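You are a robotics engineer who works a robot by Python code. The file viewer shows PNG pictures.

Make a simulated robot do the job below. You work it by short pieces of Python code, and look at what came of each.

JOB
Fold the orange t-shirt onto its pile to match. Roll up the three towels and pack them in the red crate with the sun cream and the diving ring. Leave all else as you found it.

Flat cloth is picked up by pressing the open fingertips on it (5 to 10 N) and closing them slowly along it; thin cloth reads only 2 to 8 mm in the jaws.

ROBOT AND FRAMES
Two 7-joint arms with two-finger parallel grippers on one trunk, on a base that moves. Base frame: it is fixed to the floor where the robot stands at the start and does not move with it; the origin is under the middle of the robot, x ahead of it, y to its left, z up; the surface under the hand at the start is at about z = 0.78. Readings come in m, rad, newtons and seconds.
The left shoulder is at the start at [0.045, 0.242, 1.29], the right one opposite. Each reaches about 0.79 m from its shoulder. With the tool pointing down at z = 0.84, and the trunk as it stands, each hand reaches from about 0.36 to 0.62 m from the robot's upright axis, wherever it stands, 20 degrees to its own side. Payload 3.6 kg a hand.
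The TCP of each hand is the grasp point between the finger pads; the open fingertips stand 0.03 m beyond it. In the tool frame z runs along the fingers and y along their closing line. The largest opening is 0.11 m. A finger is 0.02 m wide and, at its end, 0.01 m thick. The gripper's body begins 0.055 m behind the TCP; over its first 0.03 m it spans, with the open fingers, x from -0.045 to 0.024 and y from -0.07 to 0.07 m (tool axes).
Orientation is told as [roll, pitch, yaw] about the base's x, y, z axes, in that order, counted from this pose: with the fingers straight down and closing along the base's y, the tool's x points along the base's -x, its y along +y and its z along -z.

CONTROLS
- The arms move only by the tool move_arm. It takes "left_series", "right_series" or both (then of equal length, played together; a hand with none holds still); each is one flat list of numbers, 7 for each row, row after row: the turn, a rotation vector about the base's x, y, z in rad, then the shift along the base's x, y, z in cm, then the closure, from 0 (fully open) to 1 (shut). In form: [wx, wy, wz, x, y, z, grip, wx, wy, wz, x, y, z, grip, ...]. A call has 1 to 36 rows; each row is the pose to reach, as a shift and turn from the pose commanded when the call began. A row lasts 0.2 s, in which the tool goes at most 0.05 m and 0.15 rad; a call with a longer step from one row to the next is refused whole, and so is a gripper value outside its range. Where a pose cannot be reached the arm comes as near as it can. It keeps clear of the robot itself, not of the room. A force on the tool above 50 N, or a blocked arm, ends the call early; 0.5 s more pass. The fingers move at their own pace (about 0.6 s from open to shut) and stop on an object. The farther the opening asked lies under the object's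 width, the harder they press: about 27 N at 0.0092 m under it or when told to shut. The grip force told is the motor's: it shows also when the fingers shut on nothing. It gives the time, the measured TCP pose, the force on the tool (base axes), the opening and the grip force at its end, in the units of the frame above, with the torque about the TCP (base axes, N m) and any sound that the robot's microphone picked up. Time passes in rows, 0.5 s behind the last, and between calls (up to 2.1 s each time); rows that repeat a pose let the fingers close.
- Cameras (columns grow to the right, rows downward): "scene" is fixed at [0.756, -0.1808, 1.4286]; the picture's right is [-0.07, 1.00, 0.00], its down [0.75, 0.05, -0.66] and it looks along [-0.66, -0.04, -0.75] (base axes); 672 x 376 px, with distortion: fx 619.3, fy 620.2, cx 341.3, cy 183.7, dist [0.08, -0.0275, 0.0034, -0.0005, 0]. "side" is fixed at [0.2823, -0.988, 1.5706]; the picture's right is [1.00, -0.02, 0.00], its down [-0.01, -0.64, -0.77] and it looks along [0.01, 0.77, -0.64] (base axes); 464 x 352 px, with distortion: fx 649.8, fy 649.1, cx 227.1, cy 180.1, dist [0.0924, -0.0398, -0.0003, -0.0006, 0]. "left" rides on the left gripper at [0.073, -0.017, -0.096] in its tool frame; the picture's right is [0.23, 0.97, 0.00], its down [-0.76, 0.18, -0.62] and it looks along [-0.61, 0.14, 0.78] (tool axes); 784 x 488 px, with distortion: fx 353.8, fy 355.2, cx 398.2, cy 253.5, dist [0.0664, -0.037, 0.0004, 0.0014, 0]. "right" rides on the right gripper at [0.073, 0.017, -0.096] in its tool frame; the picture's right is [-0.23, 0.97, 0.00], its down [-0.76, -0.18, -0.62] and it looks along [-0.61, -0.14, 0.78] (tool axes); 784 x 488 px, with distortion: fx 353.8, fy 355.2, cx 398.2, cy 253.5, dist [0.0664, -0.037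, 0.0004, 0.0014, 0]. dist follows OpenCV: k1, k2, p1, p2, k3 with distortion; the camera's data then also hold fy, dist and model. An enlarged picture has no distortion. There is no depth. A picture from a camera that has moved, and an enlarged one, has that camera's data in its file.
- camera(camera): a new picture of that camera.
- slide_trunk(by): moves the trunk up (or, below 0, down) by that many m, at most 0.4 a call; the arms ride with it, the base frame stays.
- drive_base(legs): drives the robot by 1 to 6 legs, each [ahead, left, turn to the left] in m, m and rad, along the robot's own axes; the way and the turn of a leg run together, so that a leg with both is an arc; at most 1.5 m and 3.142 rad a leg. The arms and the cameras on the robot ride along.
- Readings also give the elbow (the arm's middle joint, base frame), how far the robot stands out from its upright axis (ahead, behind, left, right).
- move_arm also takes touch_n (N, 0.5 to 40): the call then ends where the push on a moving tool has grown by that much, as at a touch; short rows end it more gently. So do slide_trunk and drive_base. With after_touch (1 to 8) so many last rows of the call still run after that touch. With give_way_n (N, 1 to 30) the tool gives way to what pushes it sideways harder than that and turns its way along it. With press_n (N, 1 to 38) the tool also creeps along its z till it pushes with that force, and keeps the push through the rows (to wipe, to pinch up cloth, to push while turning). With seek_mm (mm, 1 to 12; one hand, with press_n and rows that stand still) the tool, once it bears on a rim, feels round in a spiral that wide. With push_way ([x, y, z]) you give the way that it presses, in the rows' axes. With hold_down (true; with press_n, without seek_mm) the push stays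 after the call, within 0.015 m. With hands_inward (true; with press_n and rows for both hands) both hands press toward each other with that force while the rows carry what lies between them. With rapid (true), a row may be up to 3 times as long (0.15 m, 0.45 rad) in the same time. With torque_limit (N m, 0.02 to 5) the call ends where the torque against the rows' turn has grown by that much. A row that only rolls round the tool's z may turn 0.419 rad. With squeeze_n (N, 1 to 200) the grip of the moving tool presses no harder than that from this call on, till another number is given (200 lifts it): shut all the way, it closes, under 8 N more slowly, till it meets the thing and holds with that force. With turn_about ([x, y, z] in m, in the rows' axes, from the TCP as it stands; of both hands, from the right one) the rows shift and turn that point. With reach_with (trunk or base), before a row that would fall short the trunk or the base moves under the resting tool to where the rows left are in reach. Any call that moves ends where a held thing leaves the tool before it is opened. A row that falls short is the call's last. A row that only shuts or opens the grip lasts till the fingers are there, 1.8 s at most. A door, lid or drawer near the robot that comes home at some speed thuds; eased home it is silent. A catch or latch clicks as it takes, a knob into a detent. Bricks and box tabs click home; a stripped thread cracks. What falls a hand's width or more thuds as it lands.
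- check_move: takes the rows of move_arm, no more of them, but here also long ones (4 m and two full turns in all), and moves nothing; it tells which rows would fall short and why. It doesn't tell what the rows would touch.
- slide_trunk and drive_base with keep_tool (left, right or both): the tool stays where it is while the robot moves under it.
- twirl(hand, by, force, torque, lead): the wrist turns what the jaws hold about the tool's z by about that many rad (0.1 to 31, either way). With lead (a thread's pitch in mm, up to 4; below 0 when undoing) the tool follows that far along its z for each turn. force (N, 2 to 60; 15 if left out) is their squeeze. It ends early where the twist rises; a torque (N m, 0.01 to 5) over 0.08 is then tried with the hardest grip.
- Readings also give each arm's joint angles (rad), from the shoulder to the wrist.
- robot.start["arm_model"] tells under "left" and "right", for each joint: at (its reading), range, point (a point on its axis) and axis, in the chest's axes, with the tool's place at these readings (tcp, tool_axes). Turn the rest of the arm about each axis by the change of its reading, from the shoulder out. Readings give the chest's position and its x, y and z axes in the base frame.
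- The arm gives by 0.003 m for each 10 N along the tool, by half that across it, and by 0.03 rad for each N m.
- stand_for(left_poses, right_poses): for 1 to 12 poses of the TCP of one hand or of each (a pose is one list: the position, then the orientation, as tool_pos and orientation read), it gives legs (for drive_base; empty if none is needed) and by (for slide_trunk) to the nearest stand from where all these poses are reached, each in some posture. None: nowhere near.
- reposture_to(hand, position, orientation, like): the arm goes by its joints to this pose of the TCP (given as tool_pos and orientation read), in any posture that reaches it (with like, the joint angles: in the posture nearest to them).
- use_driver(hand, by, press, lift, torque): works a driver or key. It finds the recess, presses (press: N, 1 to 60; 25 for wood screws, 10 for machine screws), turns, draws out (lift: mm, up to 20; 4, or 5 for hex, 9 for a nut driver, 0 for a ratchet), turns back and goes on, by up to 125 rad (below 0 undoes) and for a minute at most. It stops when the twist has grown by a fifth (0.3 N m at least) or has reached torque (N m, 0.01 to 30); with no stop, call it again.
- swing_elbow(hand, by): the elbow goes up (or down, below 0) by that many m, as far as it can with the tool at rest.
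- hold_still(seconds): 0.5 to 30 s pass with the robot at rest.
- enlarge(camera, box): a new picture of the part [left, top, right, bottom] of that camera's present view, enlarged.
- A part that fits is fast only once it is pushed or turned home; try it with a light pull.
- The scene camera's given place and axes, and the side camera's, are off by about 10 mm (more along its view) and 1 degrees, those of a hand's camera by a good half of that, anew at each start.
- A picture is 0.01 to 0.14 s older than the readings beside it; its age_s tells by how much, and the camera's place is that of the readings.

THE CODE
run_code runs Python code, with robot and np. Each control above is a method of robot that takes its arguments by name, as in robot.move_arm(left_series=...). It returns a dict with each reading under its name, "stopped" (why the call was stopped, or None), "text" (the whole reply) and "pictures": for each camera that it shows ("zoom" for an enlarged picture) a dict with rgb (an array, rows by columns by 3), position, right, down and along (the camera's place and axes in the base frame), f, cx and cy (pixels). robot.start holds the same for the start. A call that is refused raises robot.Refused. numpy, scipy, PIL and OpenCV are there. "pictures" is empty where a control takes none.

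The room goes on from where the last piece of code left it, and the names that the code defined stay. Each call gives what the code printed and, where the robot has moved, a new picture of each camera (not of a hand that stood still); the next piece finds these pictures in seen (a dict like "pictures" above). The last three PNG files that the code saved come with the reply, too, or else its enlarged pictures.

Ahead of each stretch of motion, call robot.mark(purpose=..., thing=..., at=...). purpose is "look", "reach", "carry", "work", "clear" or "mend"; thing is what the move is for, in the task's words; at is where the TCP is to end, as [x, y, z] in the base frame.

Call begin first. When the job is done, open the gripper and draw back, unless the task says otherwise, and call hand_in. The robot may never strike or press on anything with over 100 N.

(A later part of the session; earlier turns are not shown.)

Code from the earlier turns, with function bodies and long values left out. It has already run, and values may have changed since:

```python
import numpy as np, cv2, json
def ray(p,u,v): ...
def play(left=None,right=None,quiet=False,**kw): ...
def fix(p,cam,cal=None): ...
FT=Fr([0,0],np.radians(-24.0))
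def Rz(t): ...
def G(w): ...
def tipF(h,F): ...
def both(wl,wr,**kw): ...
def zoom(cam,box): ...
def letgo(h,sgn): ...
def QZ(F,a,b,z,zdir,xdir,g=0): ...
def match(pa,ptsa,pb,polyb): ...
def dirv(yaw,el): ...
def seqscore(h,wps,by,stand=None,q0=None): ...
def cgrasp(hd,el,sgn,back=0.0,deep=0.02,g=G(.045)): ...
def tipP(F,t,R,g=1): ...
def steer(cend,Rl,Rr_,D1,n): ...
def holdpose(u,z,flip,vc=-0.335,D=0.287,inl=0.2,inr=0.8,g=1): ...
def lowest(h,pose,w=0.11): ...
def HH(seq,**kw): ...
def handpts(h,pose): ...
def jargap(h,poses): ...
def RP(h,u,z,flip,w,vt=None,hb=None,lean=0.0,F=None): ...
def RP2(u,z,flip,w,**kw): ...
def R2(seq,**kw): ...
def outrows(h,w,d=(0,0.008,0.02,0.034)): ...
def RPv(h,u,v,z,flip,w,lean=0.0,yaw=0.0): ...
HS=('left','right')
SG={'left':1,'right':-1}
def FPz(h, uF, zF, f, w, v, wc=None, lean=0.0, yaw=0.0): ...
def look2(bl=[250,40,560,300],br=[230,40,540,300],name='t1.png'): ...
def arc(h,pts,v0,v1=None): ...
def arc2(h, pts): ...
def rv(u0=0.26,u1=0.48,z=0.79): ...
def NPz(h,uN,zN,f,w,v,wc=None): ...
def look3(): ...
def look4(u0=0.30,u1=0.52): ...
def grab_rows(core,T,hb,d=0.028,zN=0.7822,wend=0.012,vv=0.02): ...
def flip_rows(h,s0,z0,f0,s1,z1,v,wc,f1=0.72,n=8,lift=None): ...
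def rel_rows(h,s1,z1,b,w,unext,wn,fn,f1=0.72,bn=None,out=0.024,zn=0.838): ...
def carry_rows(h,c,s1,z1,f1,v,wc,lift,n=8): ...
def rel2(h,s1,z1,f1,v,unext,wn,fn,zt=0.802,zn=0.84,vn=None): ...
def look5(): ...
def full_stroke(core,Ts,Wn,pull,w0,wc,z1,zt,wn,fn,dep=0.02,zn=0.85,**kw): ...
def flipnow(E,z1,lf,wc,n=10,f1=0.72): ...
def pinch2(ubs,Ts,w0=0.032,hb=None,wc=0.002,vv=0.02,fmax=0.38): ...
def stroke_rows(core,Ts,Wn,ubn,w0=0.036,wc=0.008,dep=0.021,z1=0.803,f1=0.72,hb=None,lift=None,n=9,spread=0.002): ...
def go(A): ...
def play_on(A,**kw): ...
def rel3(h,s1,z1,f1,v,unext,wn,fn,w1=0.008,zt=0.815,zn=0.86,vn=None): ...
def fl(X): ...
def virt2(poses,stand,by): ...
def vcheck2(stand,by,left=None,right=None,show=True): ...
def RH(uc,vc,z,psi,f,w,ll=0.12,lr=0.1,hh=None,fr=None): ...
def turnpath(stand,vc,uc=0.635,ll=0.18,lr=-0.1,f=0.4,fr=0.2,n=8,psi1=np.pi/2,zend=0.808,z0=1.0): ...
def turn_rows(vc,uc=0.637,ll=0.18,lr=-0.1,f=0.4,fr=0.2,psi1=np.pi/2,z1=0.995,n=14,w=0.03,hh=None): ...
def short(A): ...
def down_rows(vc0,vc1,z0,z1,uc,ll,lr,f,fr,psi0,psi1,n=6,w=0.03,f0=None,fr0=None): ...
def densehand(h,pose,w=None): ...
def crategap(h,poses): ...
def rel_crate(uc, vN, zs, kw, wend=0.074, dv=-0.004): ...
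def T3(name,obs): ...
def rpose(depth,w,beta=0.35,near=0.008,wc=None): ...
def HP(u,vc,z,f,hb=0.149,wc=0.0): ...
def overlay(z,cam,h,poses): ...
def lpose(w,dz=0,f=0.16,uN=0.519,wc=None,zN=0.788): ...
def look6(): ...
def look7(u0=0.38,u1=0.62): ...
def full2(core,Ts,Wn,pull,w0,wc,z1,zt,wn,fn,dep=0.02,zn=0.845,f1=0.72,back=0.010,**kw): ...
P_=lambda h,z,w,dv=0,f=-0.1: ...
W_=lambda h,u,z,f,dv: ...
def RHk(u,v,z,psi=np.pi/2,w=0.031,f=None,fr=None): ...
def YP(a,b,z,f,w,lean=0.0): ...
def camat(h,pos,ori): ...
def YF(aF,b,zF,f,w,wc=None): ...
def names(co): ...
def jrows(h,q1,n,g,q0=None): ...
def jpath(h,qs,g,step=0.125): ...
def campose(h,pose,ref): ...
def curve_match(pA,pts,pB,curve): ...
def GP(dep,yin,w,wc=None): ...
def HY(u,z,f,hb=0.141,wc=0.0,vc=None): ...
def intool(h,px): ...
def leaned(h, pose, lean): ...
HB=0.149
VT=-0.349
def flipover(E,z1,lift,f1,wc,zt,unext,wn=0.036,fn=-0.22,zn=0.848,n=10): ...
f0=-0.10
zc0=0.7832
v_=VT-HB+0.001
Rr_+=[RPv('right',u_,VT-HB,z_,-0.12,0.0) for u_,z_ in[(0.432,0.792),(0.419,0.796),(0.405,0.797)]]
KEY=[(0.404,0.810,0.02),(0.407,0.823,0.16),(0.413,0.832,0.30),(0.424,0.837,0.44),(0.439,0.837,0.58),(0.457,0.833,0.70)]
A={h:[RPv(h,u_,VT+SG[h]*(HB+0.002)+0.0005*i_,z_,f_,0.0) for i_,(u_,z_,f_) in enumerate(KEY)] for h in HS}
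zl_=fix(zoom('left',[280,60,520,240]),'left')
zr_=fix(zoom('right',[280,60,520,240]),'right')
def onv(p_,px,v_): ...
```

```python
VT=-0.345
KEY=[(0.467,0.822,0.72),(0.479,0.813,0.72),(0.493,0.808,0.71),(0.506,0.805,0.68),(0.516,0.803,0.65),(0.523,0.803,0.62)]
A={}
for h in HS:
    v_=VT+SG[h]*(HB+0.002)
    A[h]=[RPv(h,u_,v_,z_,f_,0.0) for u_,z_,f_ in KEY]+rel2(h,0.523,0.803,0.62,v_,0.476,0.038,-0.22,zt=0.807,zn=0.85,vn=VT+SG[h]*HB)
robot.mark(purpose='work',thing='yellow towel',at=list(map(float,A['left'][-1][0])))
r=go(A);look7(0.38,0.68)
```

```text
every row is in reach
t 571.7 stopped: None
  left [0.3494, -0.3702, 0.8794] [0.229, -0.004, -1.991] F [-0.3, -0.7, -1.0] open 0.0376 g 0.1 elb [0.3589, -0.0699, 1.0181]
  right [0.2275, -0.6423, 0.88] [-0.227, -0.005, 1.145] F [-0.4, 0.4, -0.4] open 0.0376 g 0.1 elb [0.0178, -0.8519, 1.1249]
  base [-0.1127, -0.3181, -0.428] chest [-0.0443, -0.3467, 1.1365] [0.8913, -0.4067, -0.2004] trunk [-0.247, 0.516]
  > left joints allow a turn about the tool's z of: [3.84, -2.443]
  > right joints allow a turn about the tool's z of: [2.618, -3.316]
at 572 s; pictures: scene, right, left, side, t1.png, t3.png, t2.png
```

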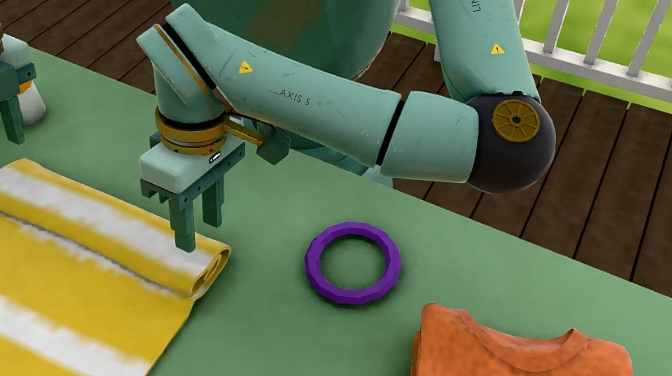

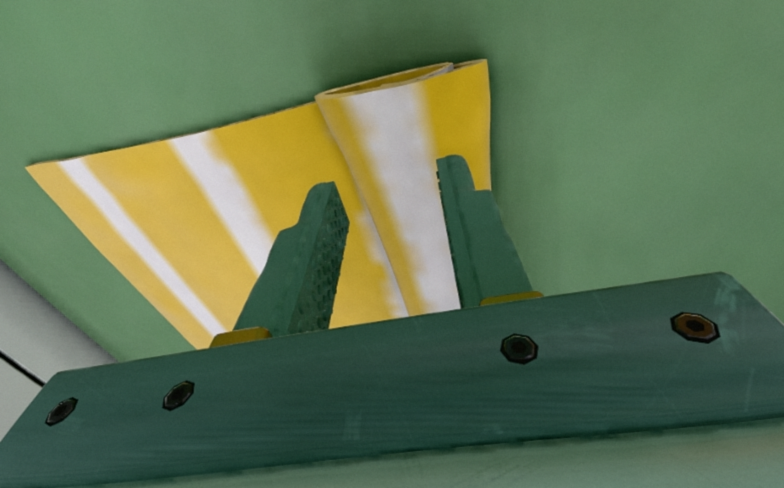

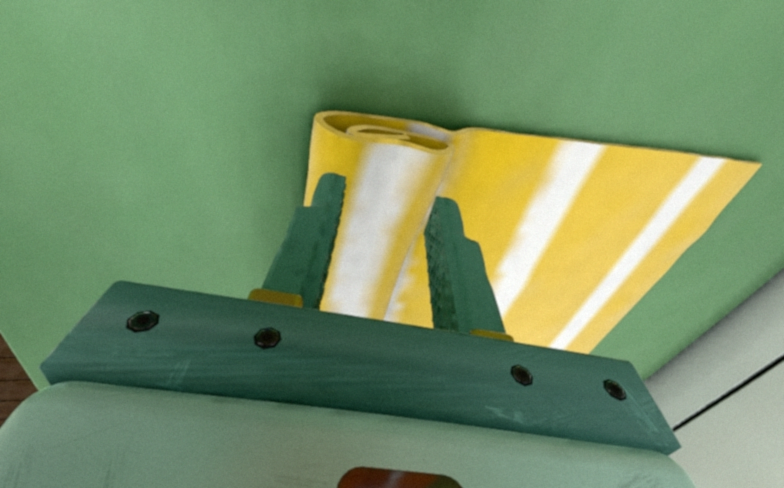

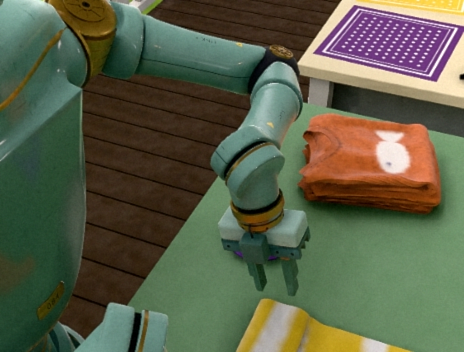

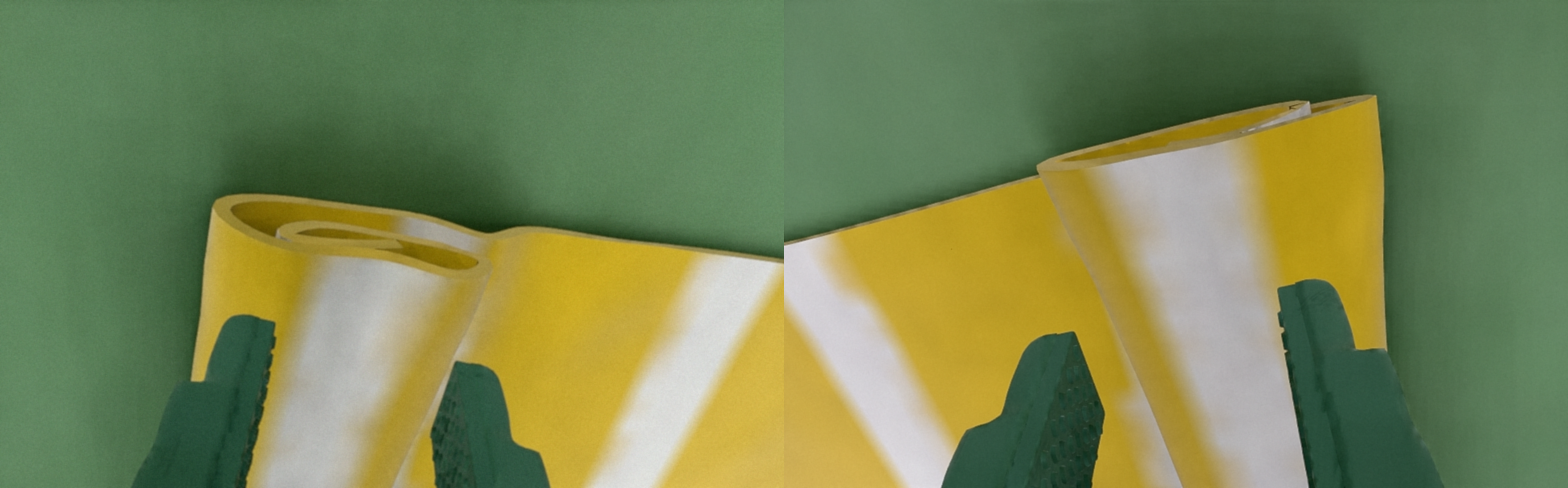

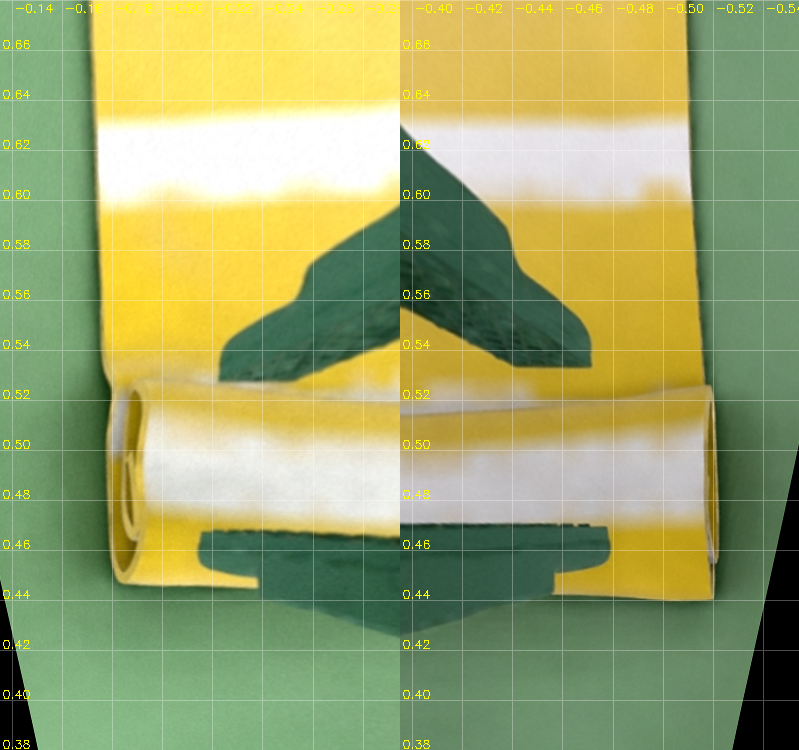

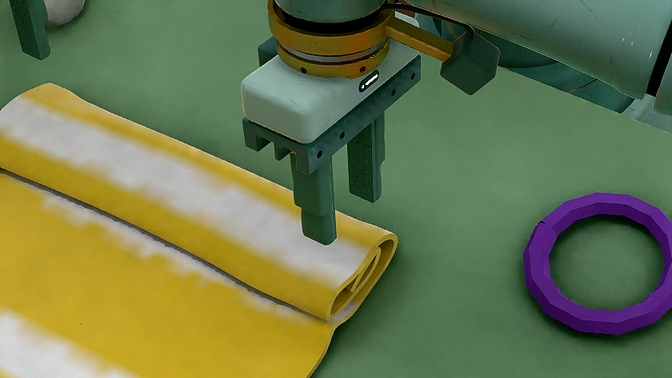

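```python
VT=-0.349
def setdown(ub,TS,w0,vv=0.018,clear=0.005):
    C={};Wd={}
    for h in HS:
        f0=-min(0.38,np.arcsin((TS[h]-0.0018)/w0));uc=ub[h]-clear+w0/2*np.cos(f0);zc0=0.780+TS[h]+w0/2*np.sin(f0);C[h]=(uc,zc0,f0,w0)
        Wd[h]=[RPv(h,uc-0.003,VT+SG[h]*HB,zc0+0.034,f0,w0),RPv(h,uc,VT+SG[h]*HB,zc0,f0,w0)]
    return both(Wd['left'],Wd['right'],v=vv,w=0.13),C
def closepull(C,wc,uend=0.404,dz={'left':0,'right':0},rise=0.004):
    A={}
    for h in HS:
        uc,zc0,f0,w0=C[h];v_=VT+SG[h]*HB;zc0+=dz[h]
        A[h]=[RPv(h,uc,v_,zc0+rise*t*t,f0,w0+(wc-w0)*t) for t in(0.18,0.36,0.54,0.72)]+[RPv(h,uc,v_,zc0+rise,f0,wc)]*2
        m=max(3,int(np.ceil((max(C[k][0] for k in HS)-uend)/0.022)))
        A[h]+=[RPv(h,uc+(uend-uc)*(0.5*t+0.5*t*t*(3-2*t)),v_+SG[h]*0.001,zc0+rise+0.009*min(1,1.5*t),f0+(-0.12-f0)*t,wc) for t in np.arange(1,m+1)/m]
    return A
A,C=setdown({'left':0.446,'right':0.440},{'left':0.0105,'right':0.0095},0.042)
robot.mark(purpose='work',thing='yellow towel',at=list(map(float,RPv('left',0.53,VT+HB,0.806,0.6,0)[0])))
r=go(A)
```

```text
every row is in reach
t 573.1 stopped: None
  left [0.334, -0.3681, 0.8173] [0.208, 0.005, -1.993] F [-1.1, 0.3, 3.0] open 0.0406 g 0.1 elb [0.3401, -0.0671, 0.981]
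  right [0.2082, -0.6379, 0.8168] [-0.187, 0.005, 1.152] F [-1.1, -0.4, 4.9] open 0.0406 g 0.2 elb [0.017, -0.8478, 1.0862]
  base [-0.1128, -0.3181, -0.428] chest [-0.0455, -0.3464, 1.137] [0.8916, -0.4069, -0.1989] trunk [-0.247, 0.516]
  > left joints allow a turn about the tool's z of: [3.491, -2.443]
  > right joints allow a turn about the tool's z of: [2.618, -3.316]
at 573 s; pictures: scene, right, left, side
```

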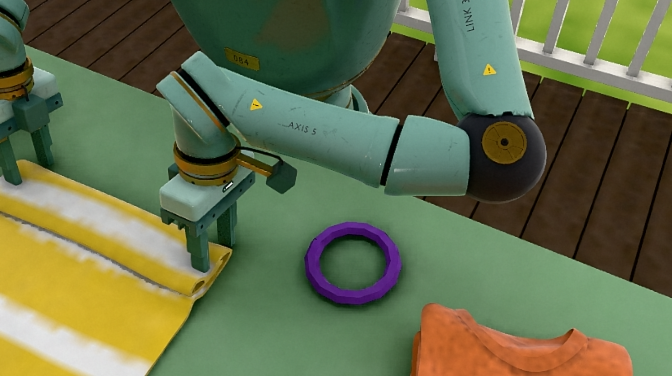

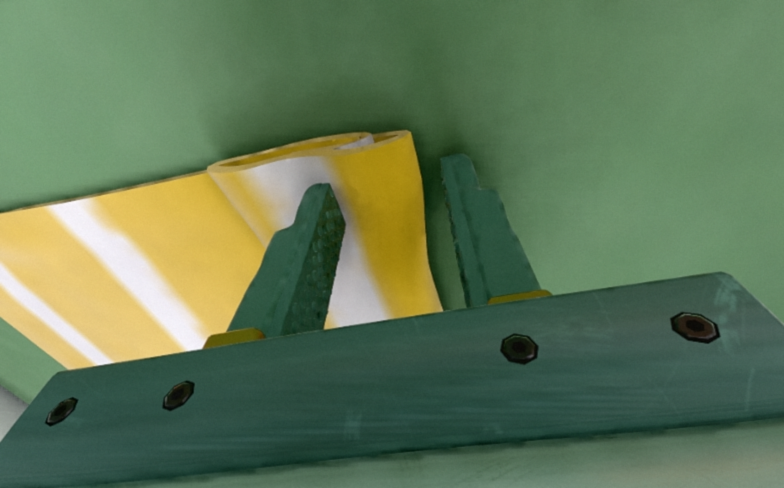

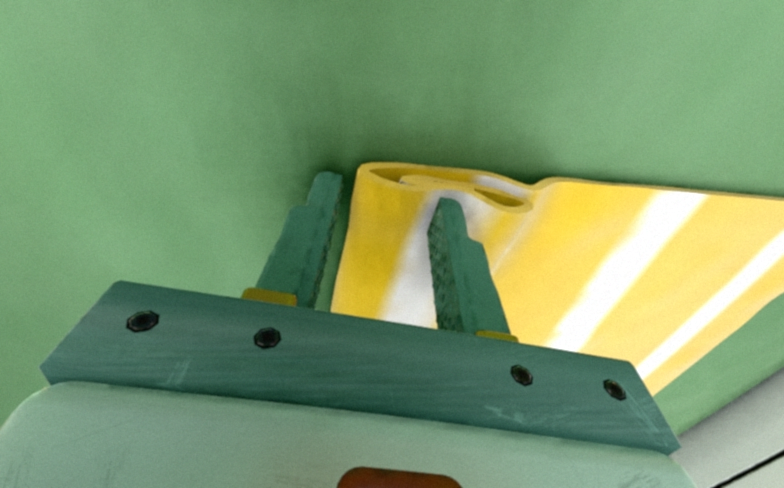

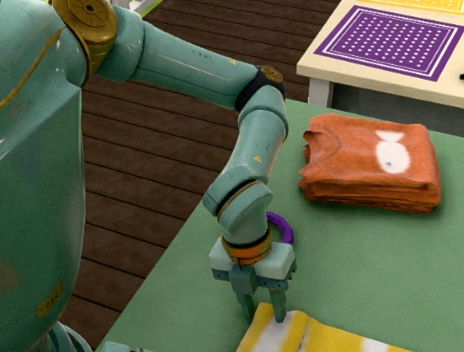

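```python
A=closepull(C,0.002,rise=0.003)
print(jargap('right',A['right']))
r=go(A);look6();rv(0.36,0.62,z=0.79)
```

```text
0.044
every row is in reach
t 576.1 stopped: None
  left [0.2859, -0.3454, 0.8277] [0.122, -0.002, -1.99] F [0.4, -2.2, 2.5] open 0.0075 g 23.9 elb [0.343, -0.0579, 0.9911]
  right [0.1631, -0.6187, 0.826] [-0.117, 0.0, 1.152] F [0.8, 0.7, 1.0] open 0.0094 g 21.5 elb [0.0093, -0.854, 1.091]
  base [-0.1127, -0.318, -0.428] chest [-0.0447, -0.3464, 1.1365] [0.8914, -0.4068, -0.1998] trunk [-0.247, 0.516]
  > left joints allow a turn about the tool's z of: [3.665, -2.269]
  > right joints allow a turn about the tool's z of: [2.443, -3.491]
at 576 s; pictures: scene, right, left, side, t1.png, t2.png, t3.png
```

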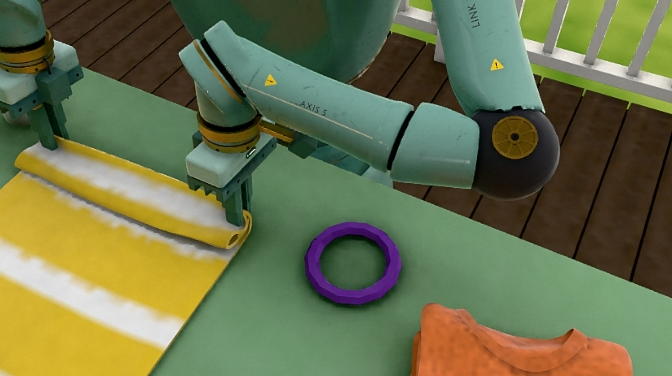

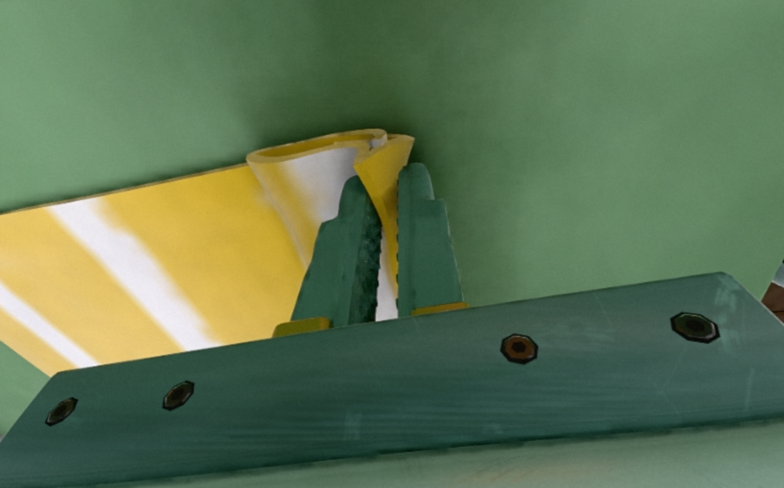

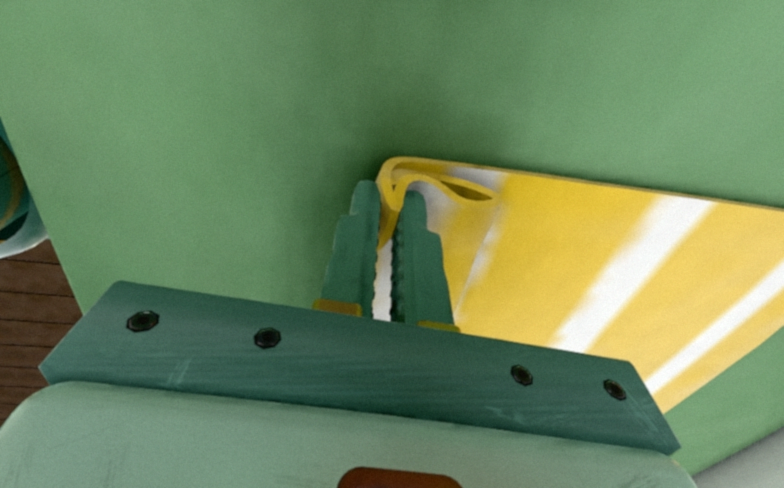

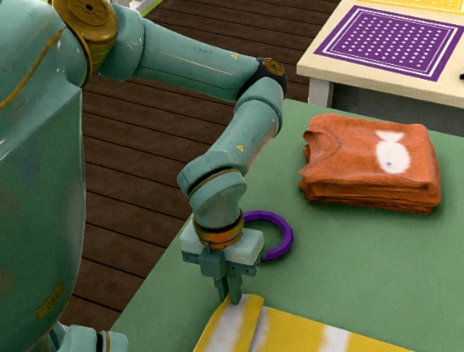

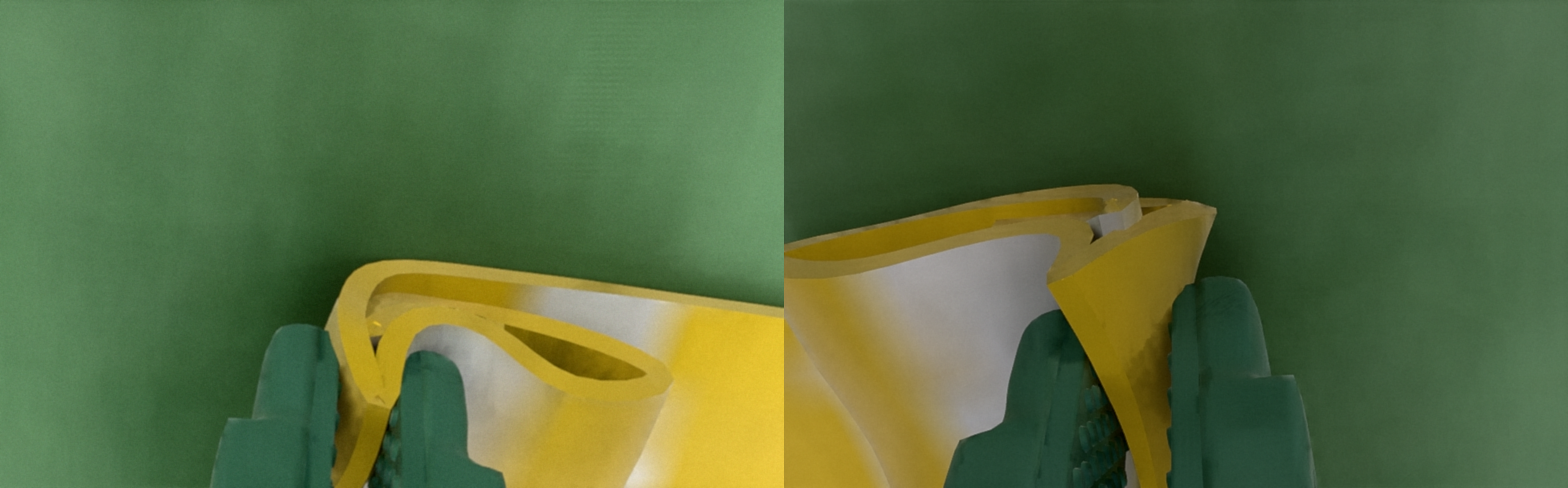

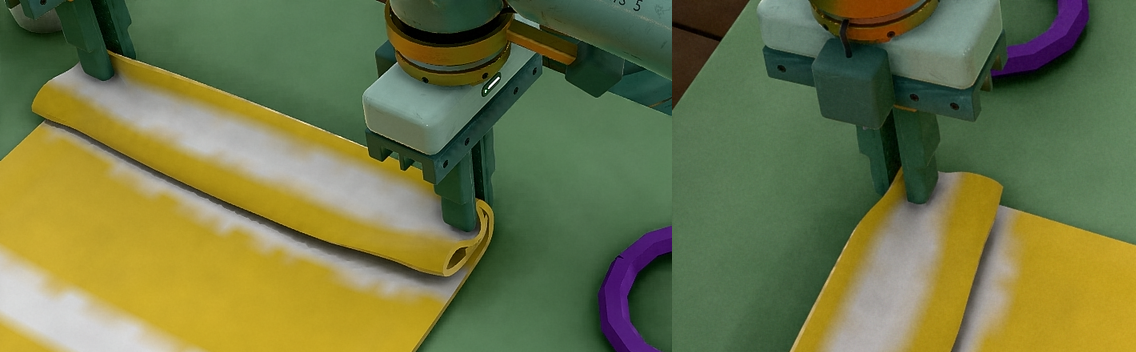

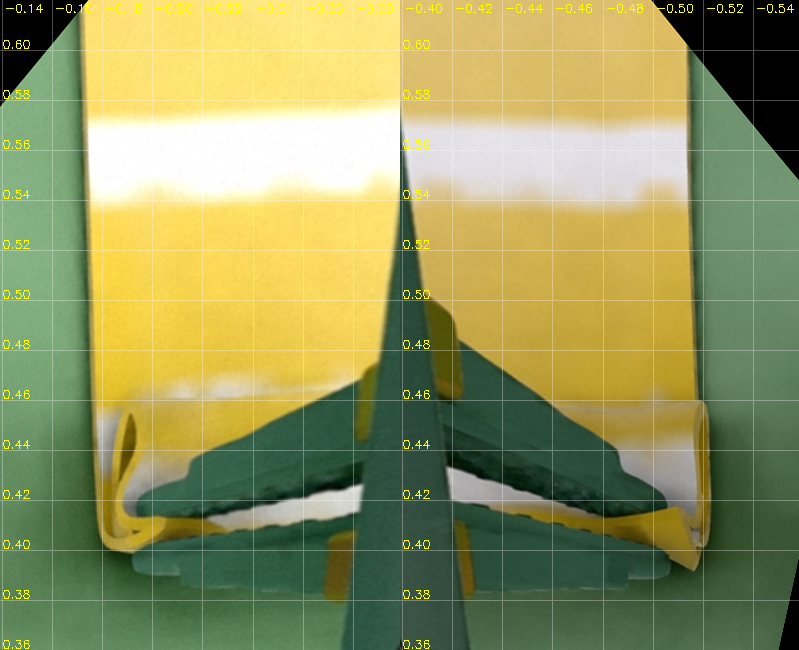

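```python
def keyflip(KEY,wc,dv,unext,wn,zt,zn,fn=-0.22):
    A={};n=len(KEY)
    for h in HS:
        v0=tipF(h,FT)[1];v1=v0+dv+SG[h]*0.001
        A[h]=[RPv(h,u_,v0+(v1-v0)*(i_+1)/n,z_,f_,wc) for i_,(u_,z_,f_) in enumerate(KEY)]
        u_,z_,f_=KEY[-1];a_=(h,u_,z_,f_,v1,unext,wn,fn)
        A[h]+=rel2(*a_,zt=zt,zn=zn,vn=v1-SG[h]*0.002) if f_>0.6 else rel3(*a_,w1=0.008,zt=zt,zn=zn,vn=v1-SG[h]*0.002)
    return A
KEY=[(0.404,0.812,0.02),(0.407,0.825,0.16),(0.413,0.835,0.30),(0.424,0.840,0.44),(0.440,0.841,0.58),(0.458,0.837,0.70),(0.474,0.828,0.72),(0.490,0.820,0.71),(0.505,0.813,0.68),(0.519,0.809,0.62),(0.531,0.808,0.56)]
A=keyflip(KEY,0.002,0.005,0.472,0.04,0.811,0.855)
robot.mark(purpose='work',thing='yellow towel',at=list(map(float,A['left'][-1][0])))
r=go(A);VT=-0.344;look7(0.38,0.78)
```

```text
every row is in reach
t 580.5 stopped: None
  left [0.3452, -0.3662, 0.8828] [0.211, -0.002, -1.986] F [-0.4, -0.7, -0.1] open 0.0397 g 0.1 elb [0.361, -0.068, 1.0259]
  right [0.2243, -0.6396, 0.8841] [-0.223, -0.003, 1.15] F [-0.3, 0.1, -0.1] open 0.0406 g 0.1 elb [0.017, -0.852, 1.1219]
  base [-0.1128, -0.318, -0.428] chest [-0.0447, -0.3464, 1.1361] [0.8914, -0.4067, -0.2001] trunk [-0.247, 0.516]
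  > left joints allow a turn about the tool's z of: [3.84, -2.443]
  > right joints allow a turn about the tool's z of: [2.618, -3.491]
at 581 s; pictures: scene, right, left, side, t1.png, t3.png, t2.png
```

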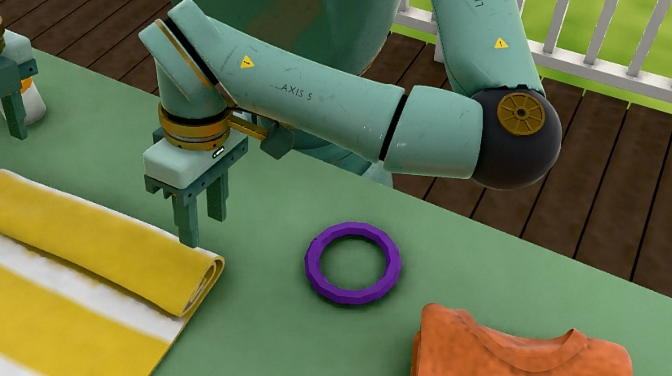

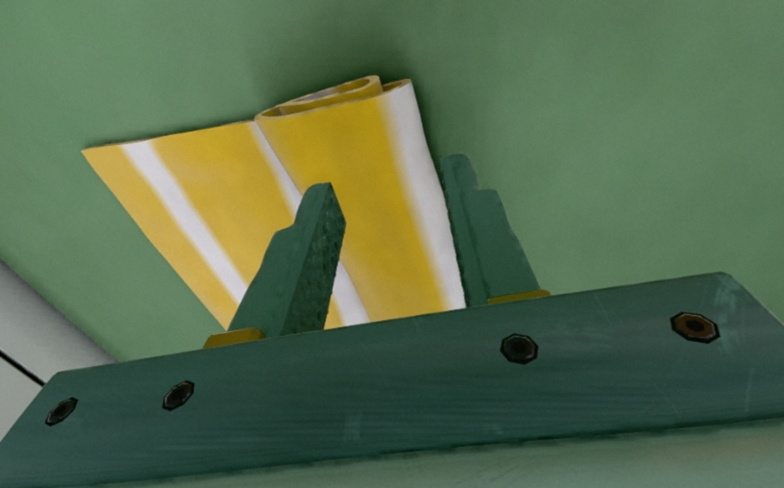

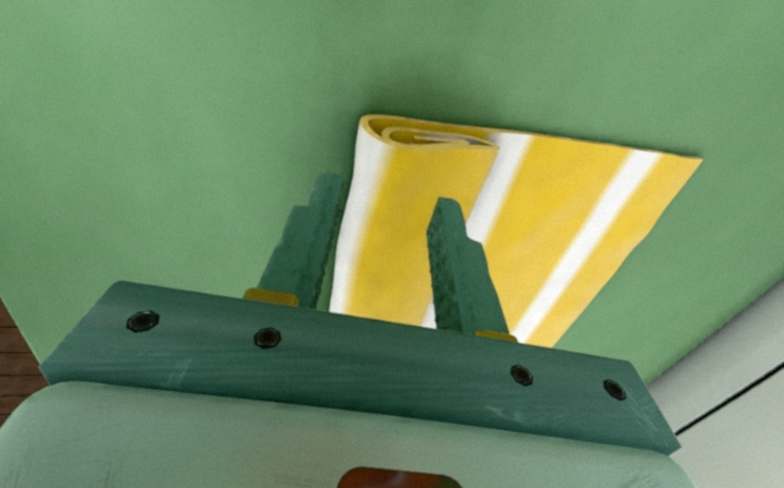

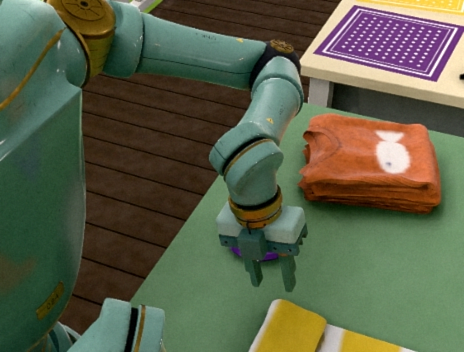

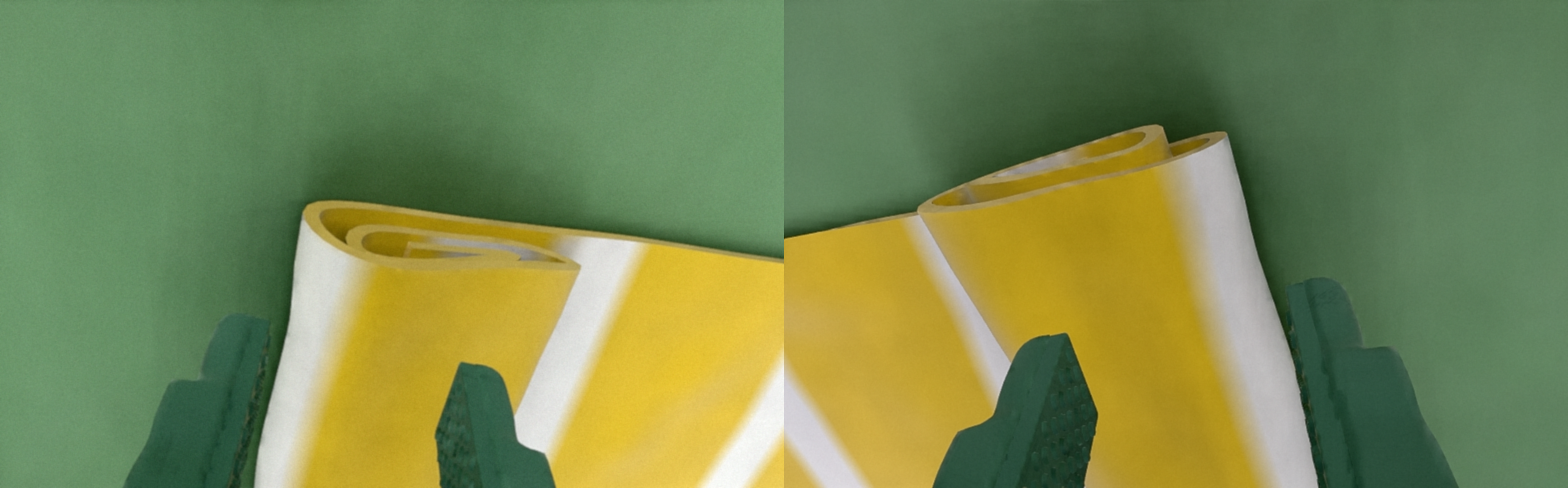

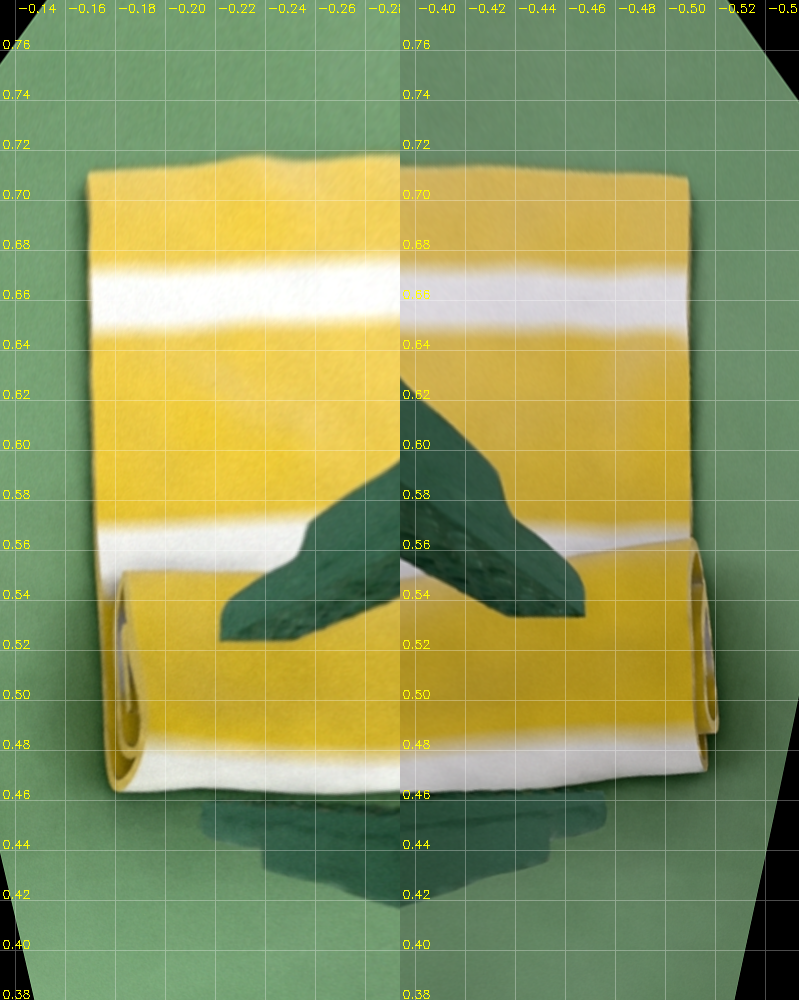

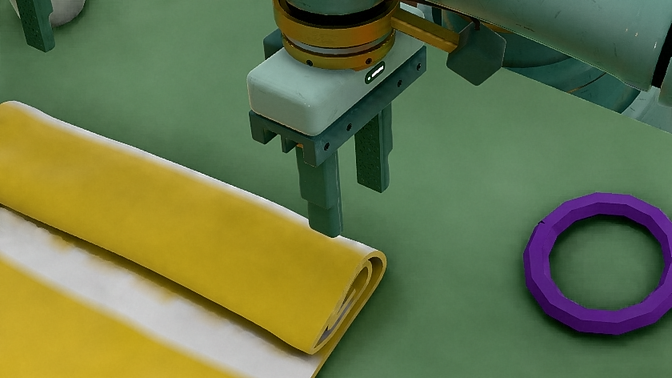

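```python
VT=-0.3455
A,C=setdown({'left':0.464,'right':0.470},{'left':0.0135,'right':0.0135},0.044)
robot.mark(purpose='work',thing='yellow towel',at=list(map(float,RPv('left',0.53,VT+HB,0.81,0.55,0)[0])))
r=go(A)
Fz=[r[k][2] for k in r if 'force' in k and np.ndim(r[k])==1 and len(r[k])==3];print([k for k in r if 'force' in k],Fz)
```

```text
every row is in reach
t 581.8 stopped: None
  left [0.3507, -0.3721, 0.8179] [0.278, 0.003, -1.995] F [-1.2, 0.6, 3.4] open 0.0438 g 0.1 elb [0.3399, -0.0651, 0.9818]
  right [0.2359, -0.6463, 0.8178] [-0.265, -0.002, 1.155] F [-0.6, 0.3, 3.8] open 0.0437 g 0.8 elb [0.0211, -0.846, 1.081]
  base [-0.1128, -0.318, -0.428] chest [-0.0456, -0.3458, 1.137] [0.8917, -0.4069, -0.1985] trunk [-0.247, 0.516]
  > left joints allow a turn about the tool's z of: [3.491, -2.618]
  > right joints allow a turn about the tool's z of: [2.618, -3.316]
['left_contact_force', 'left_gripper_force', 'right_contact_force', 'right_gripper_force'] [3.4, 3.8]
at 582 s; pictures: scene, right, left, side
```

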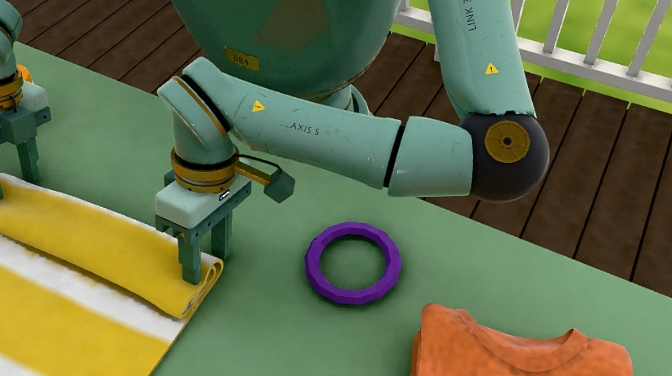

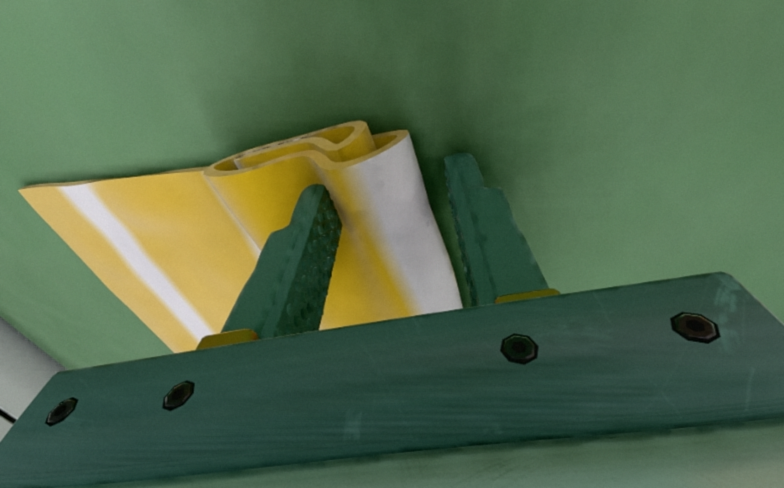

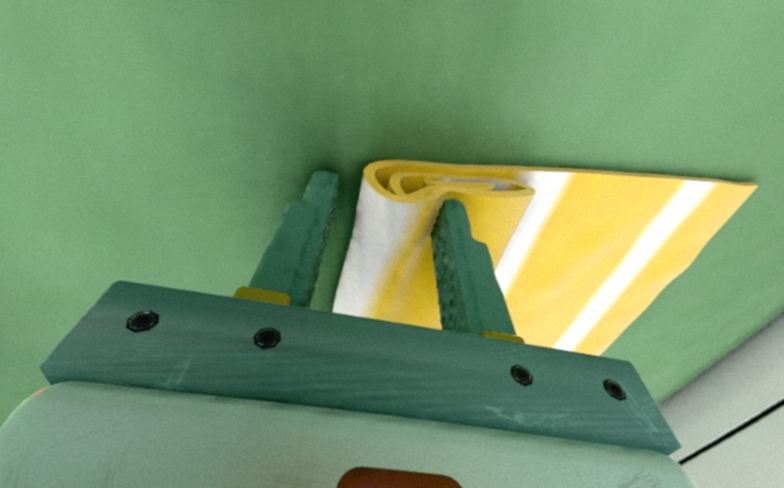

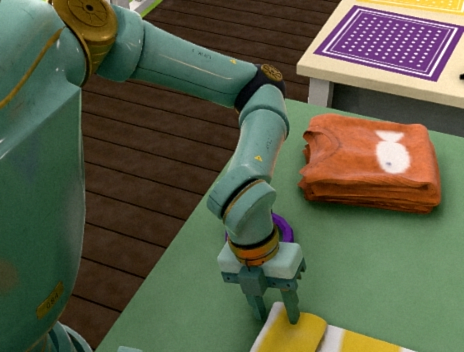

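```python
A=closepull(C,0.005,rise=0.004)
print(jargap('right',A['right']))
r=go(A);look6();rv(0.36,0.66,z=0.795)
```

```text
0.045
every row is in reach
t 585.1 stopped: None
  left [0.2866, -0.3416, 0.8292] [0.115, 0.002, -1.986] F [-0.5, -2.1, 1.0] open 0.0102 g 14.8 elb [0.345, -0.055, 0.996]
  right [0.165, -0.6158, 0.8291] [-0.117, 0.0, 1.155] F [0.4, 1.9, 0.4] open 0.0125 g 23.0 elb [0.0109, -0.8521, 1.0901]
  base [-0.1127, -0.318, -0.428] chest [-0.0447, -0.3463, 1.1371] [0.8915, -0.4068, -0.1995] trunk [-0.247, 0.516]
  > left joints allow a turn about the tool's z of: [3.665, -2.269]
  > right joints allow a turn about the tool's z of: [2.443, -3.491]
at 585 s; pictures: scene, right, left, side, t1.png, t2.png, t3.png
```

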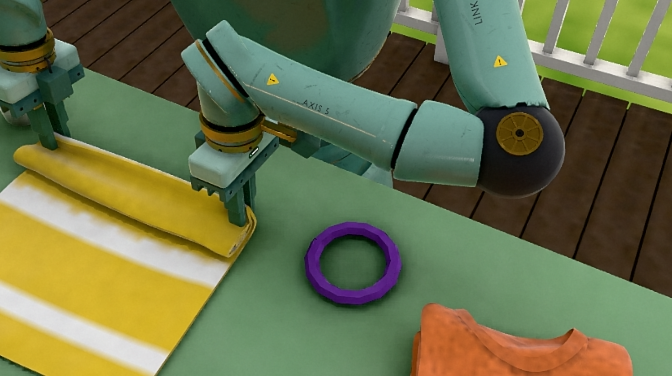

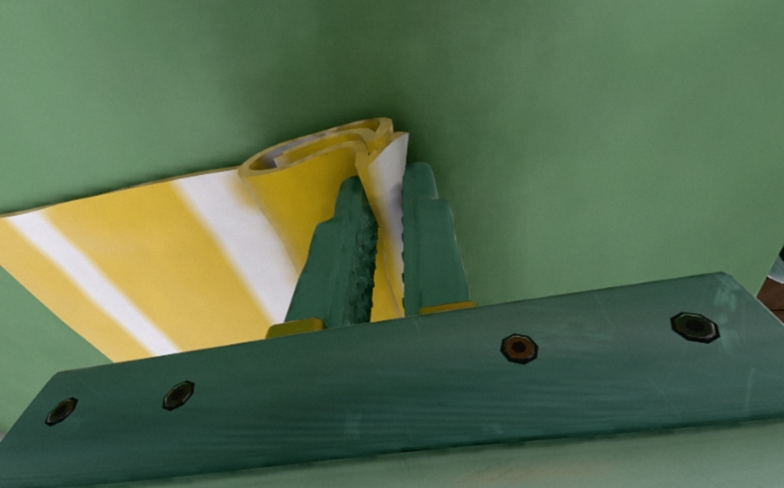

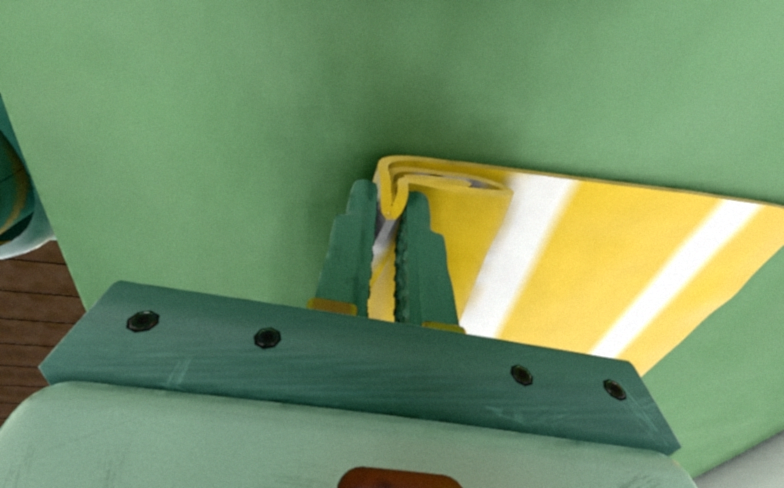

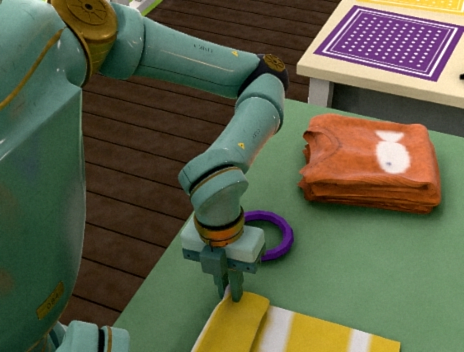

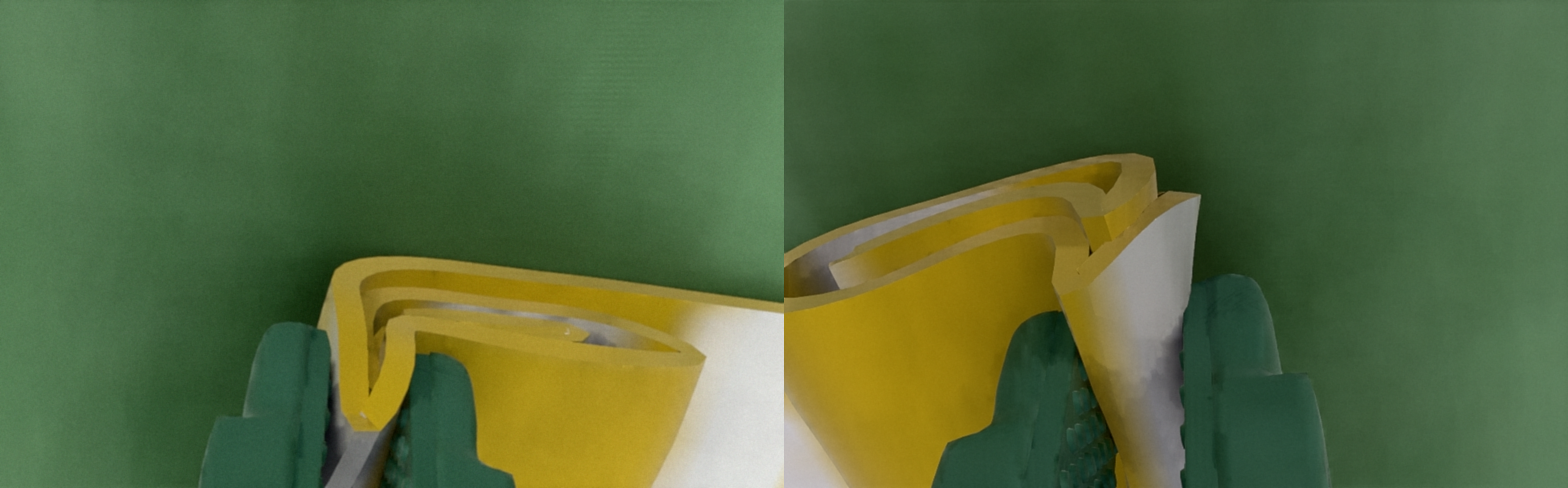

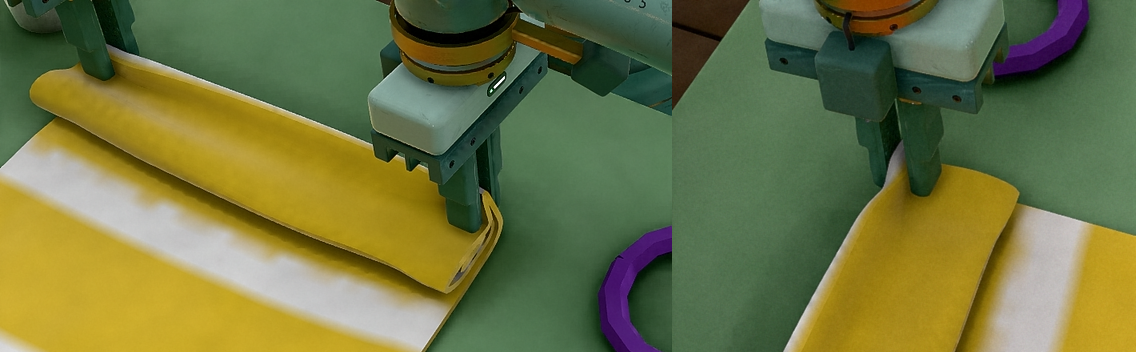

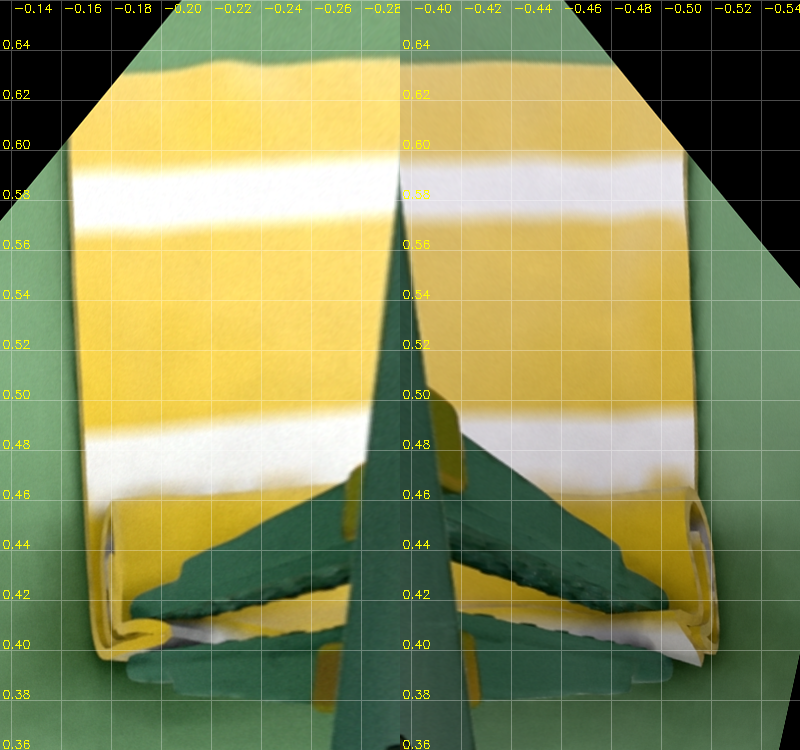

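```python
KEY=[(0.404,0.814,0.02),(0.407,0.828,0.16),(0.413,0.838,0.30),(0.425,0.844,0.44),(0.441,0.845,0.58),(0.460,0.842,0.70),(0.477,0.834,0.72),(0.493,0.826,0.70),(0.507,0.819,0.66),(0.519,0.814,0.61),(0.529,0.812,0.56)]
A=keyflip(KEY,0.005,0.007,0.476,0.042,0.815,0.862)
robot.mark(purpose='work',thing='yellow towel',at=list(map(float,A['left'][-1][0])))
r=go(A);VT=-0.339;look7(0.38,0.70)
```

```text
every row is in reach
t 589.3 stopped: None
  left [0.3521, -0.3641, 0.8913] [0.223, -0.002, -1.984] F [-0.4, -0.5, -0.7] open 0.0419 g 0.1 elb [0.364, -0.064, 1.0369]
  right [0.2309, -0.6357, 0.8906] [-0.223, 0.004, 1.149] F [0.3, 0.2, -0.3] open 0.0421 g 0.0 elb [0.022, -0.8488, 1.1089]
  base [-0.1127, -0.3181, -0.428] chest [-0.0442, -0.3467, 1.1361] [0.8912, -0.4067, -0.2009] trunk [-0.247, 0.516]
  > left joints allow a turn about the tool's z of: [3.84, -2.443]
  > right joints allow a turn about the tool's z of: [2.618, -3.491]
at 589 s; pictures: scene, right, left, side, t1.png, t3.png, t2.png
```

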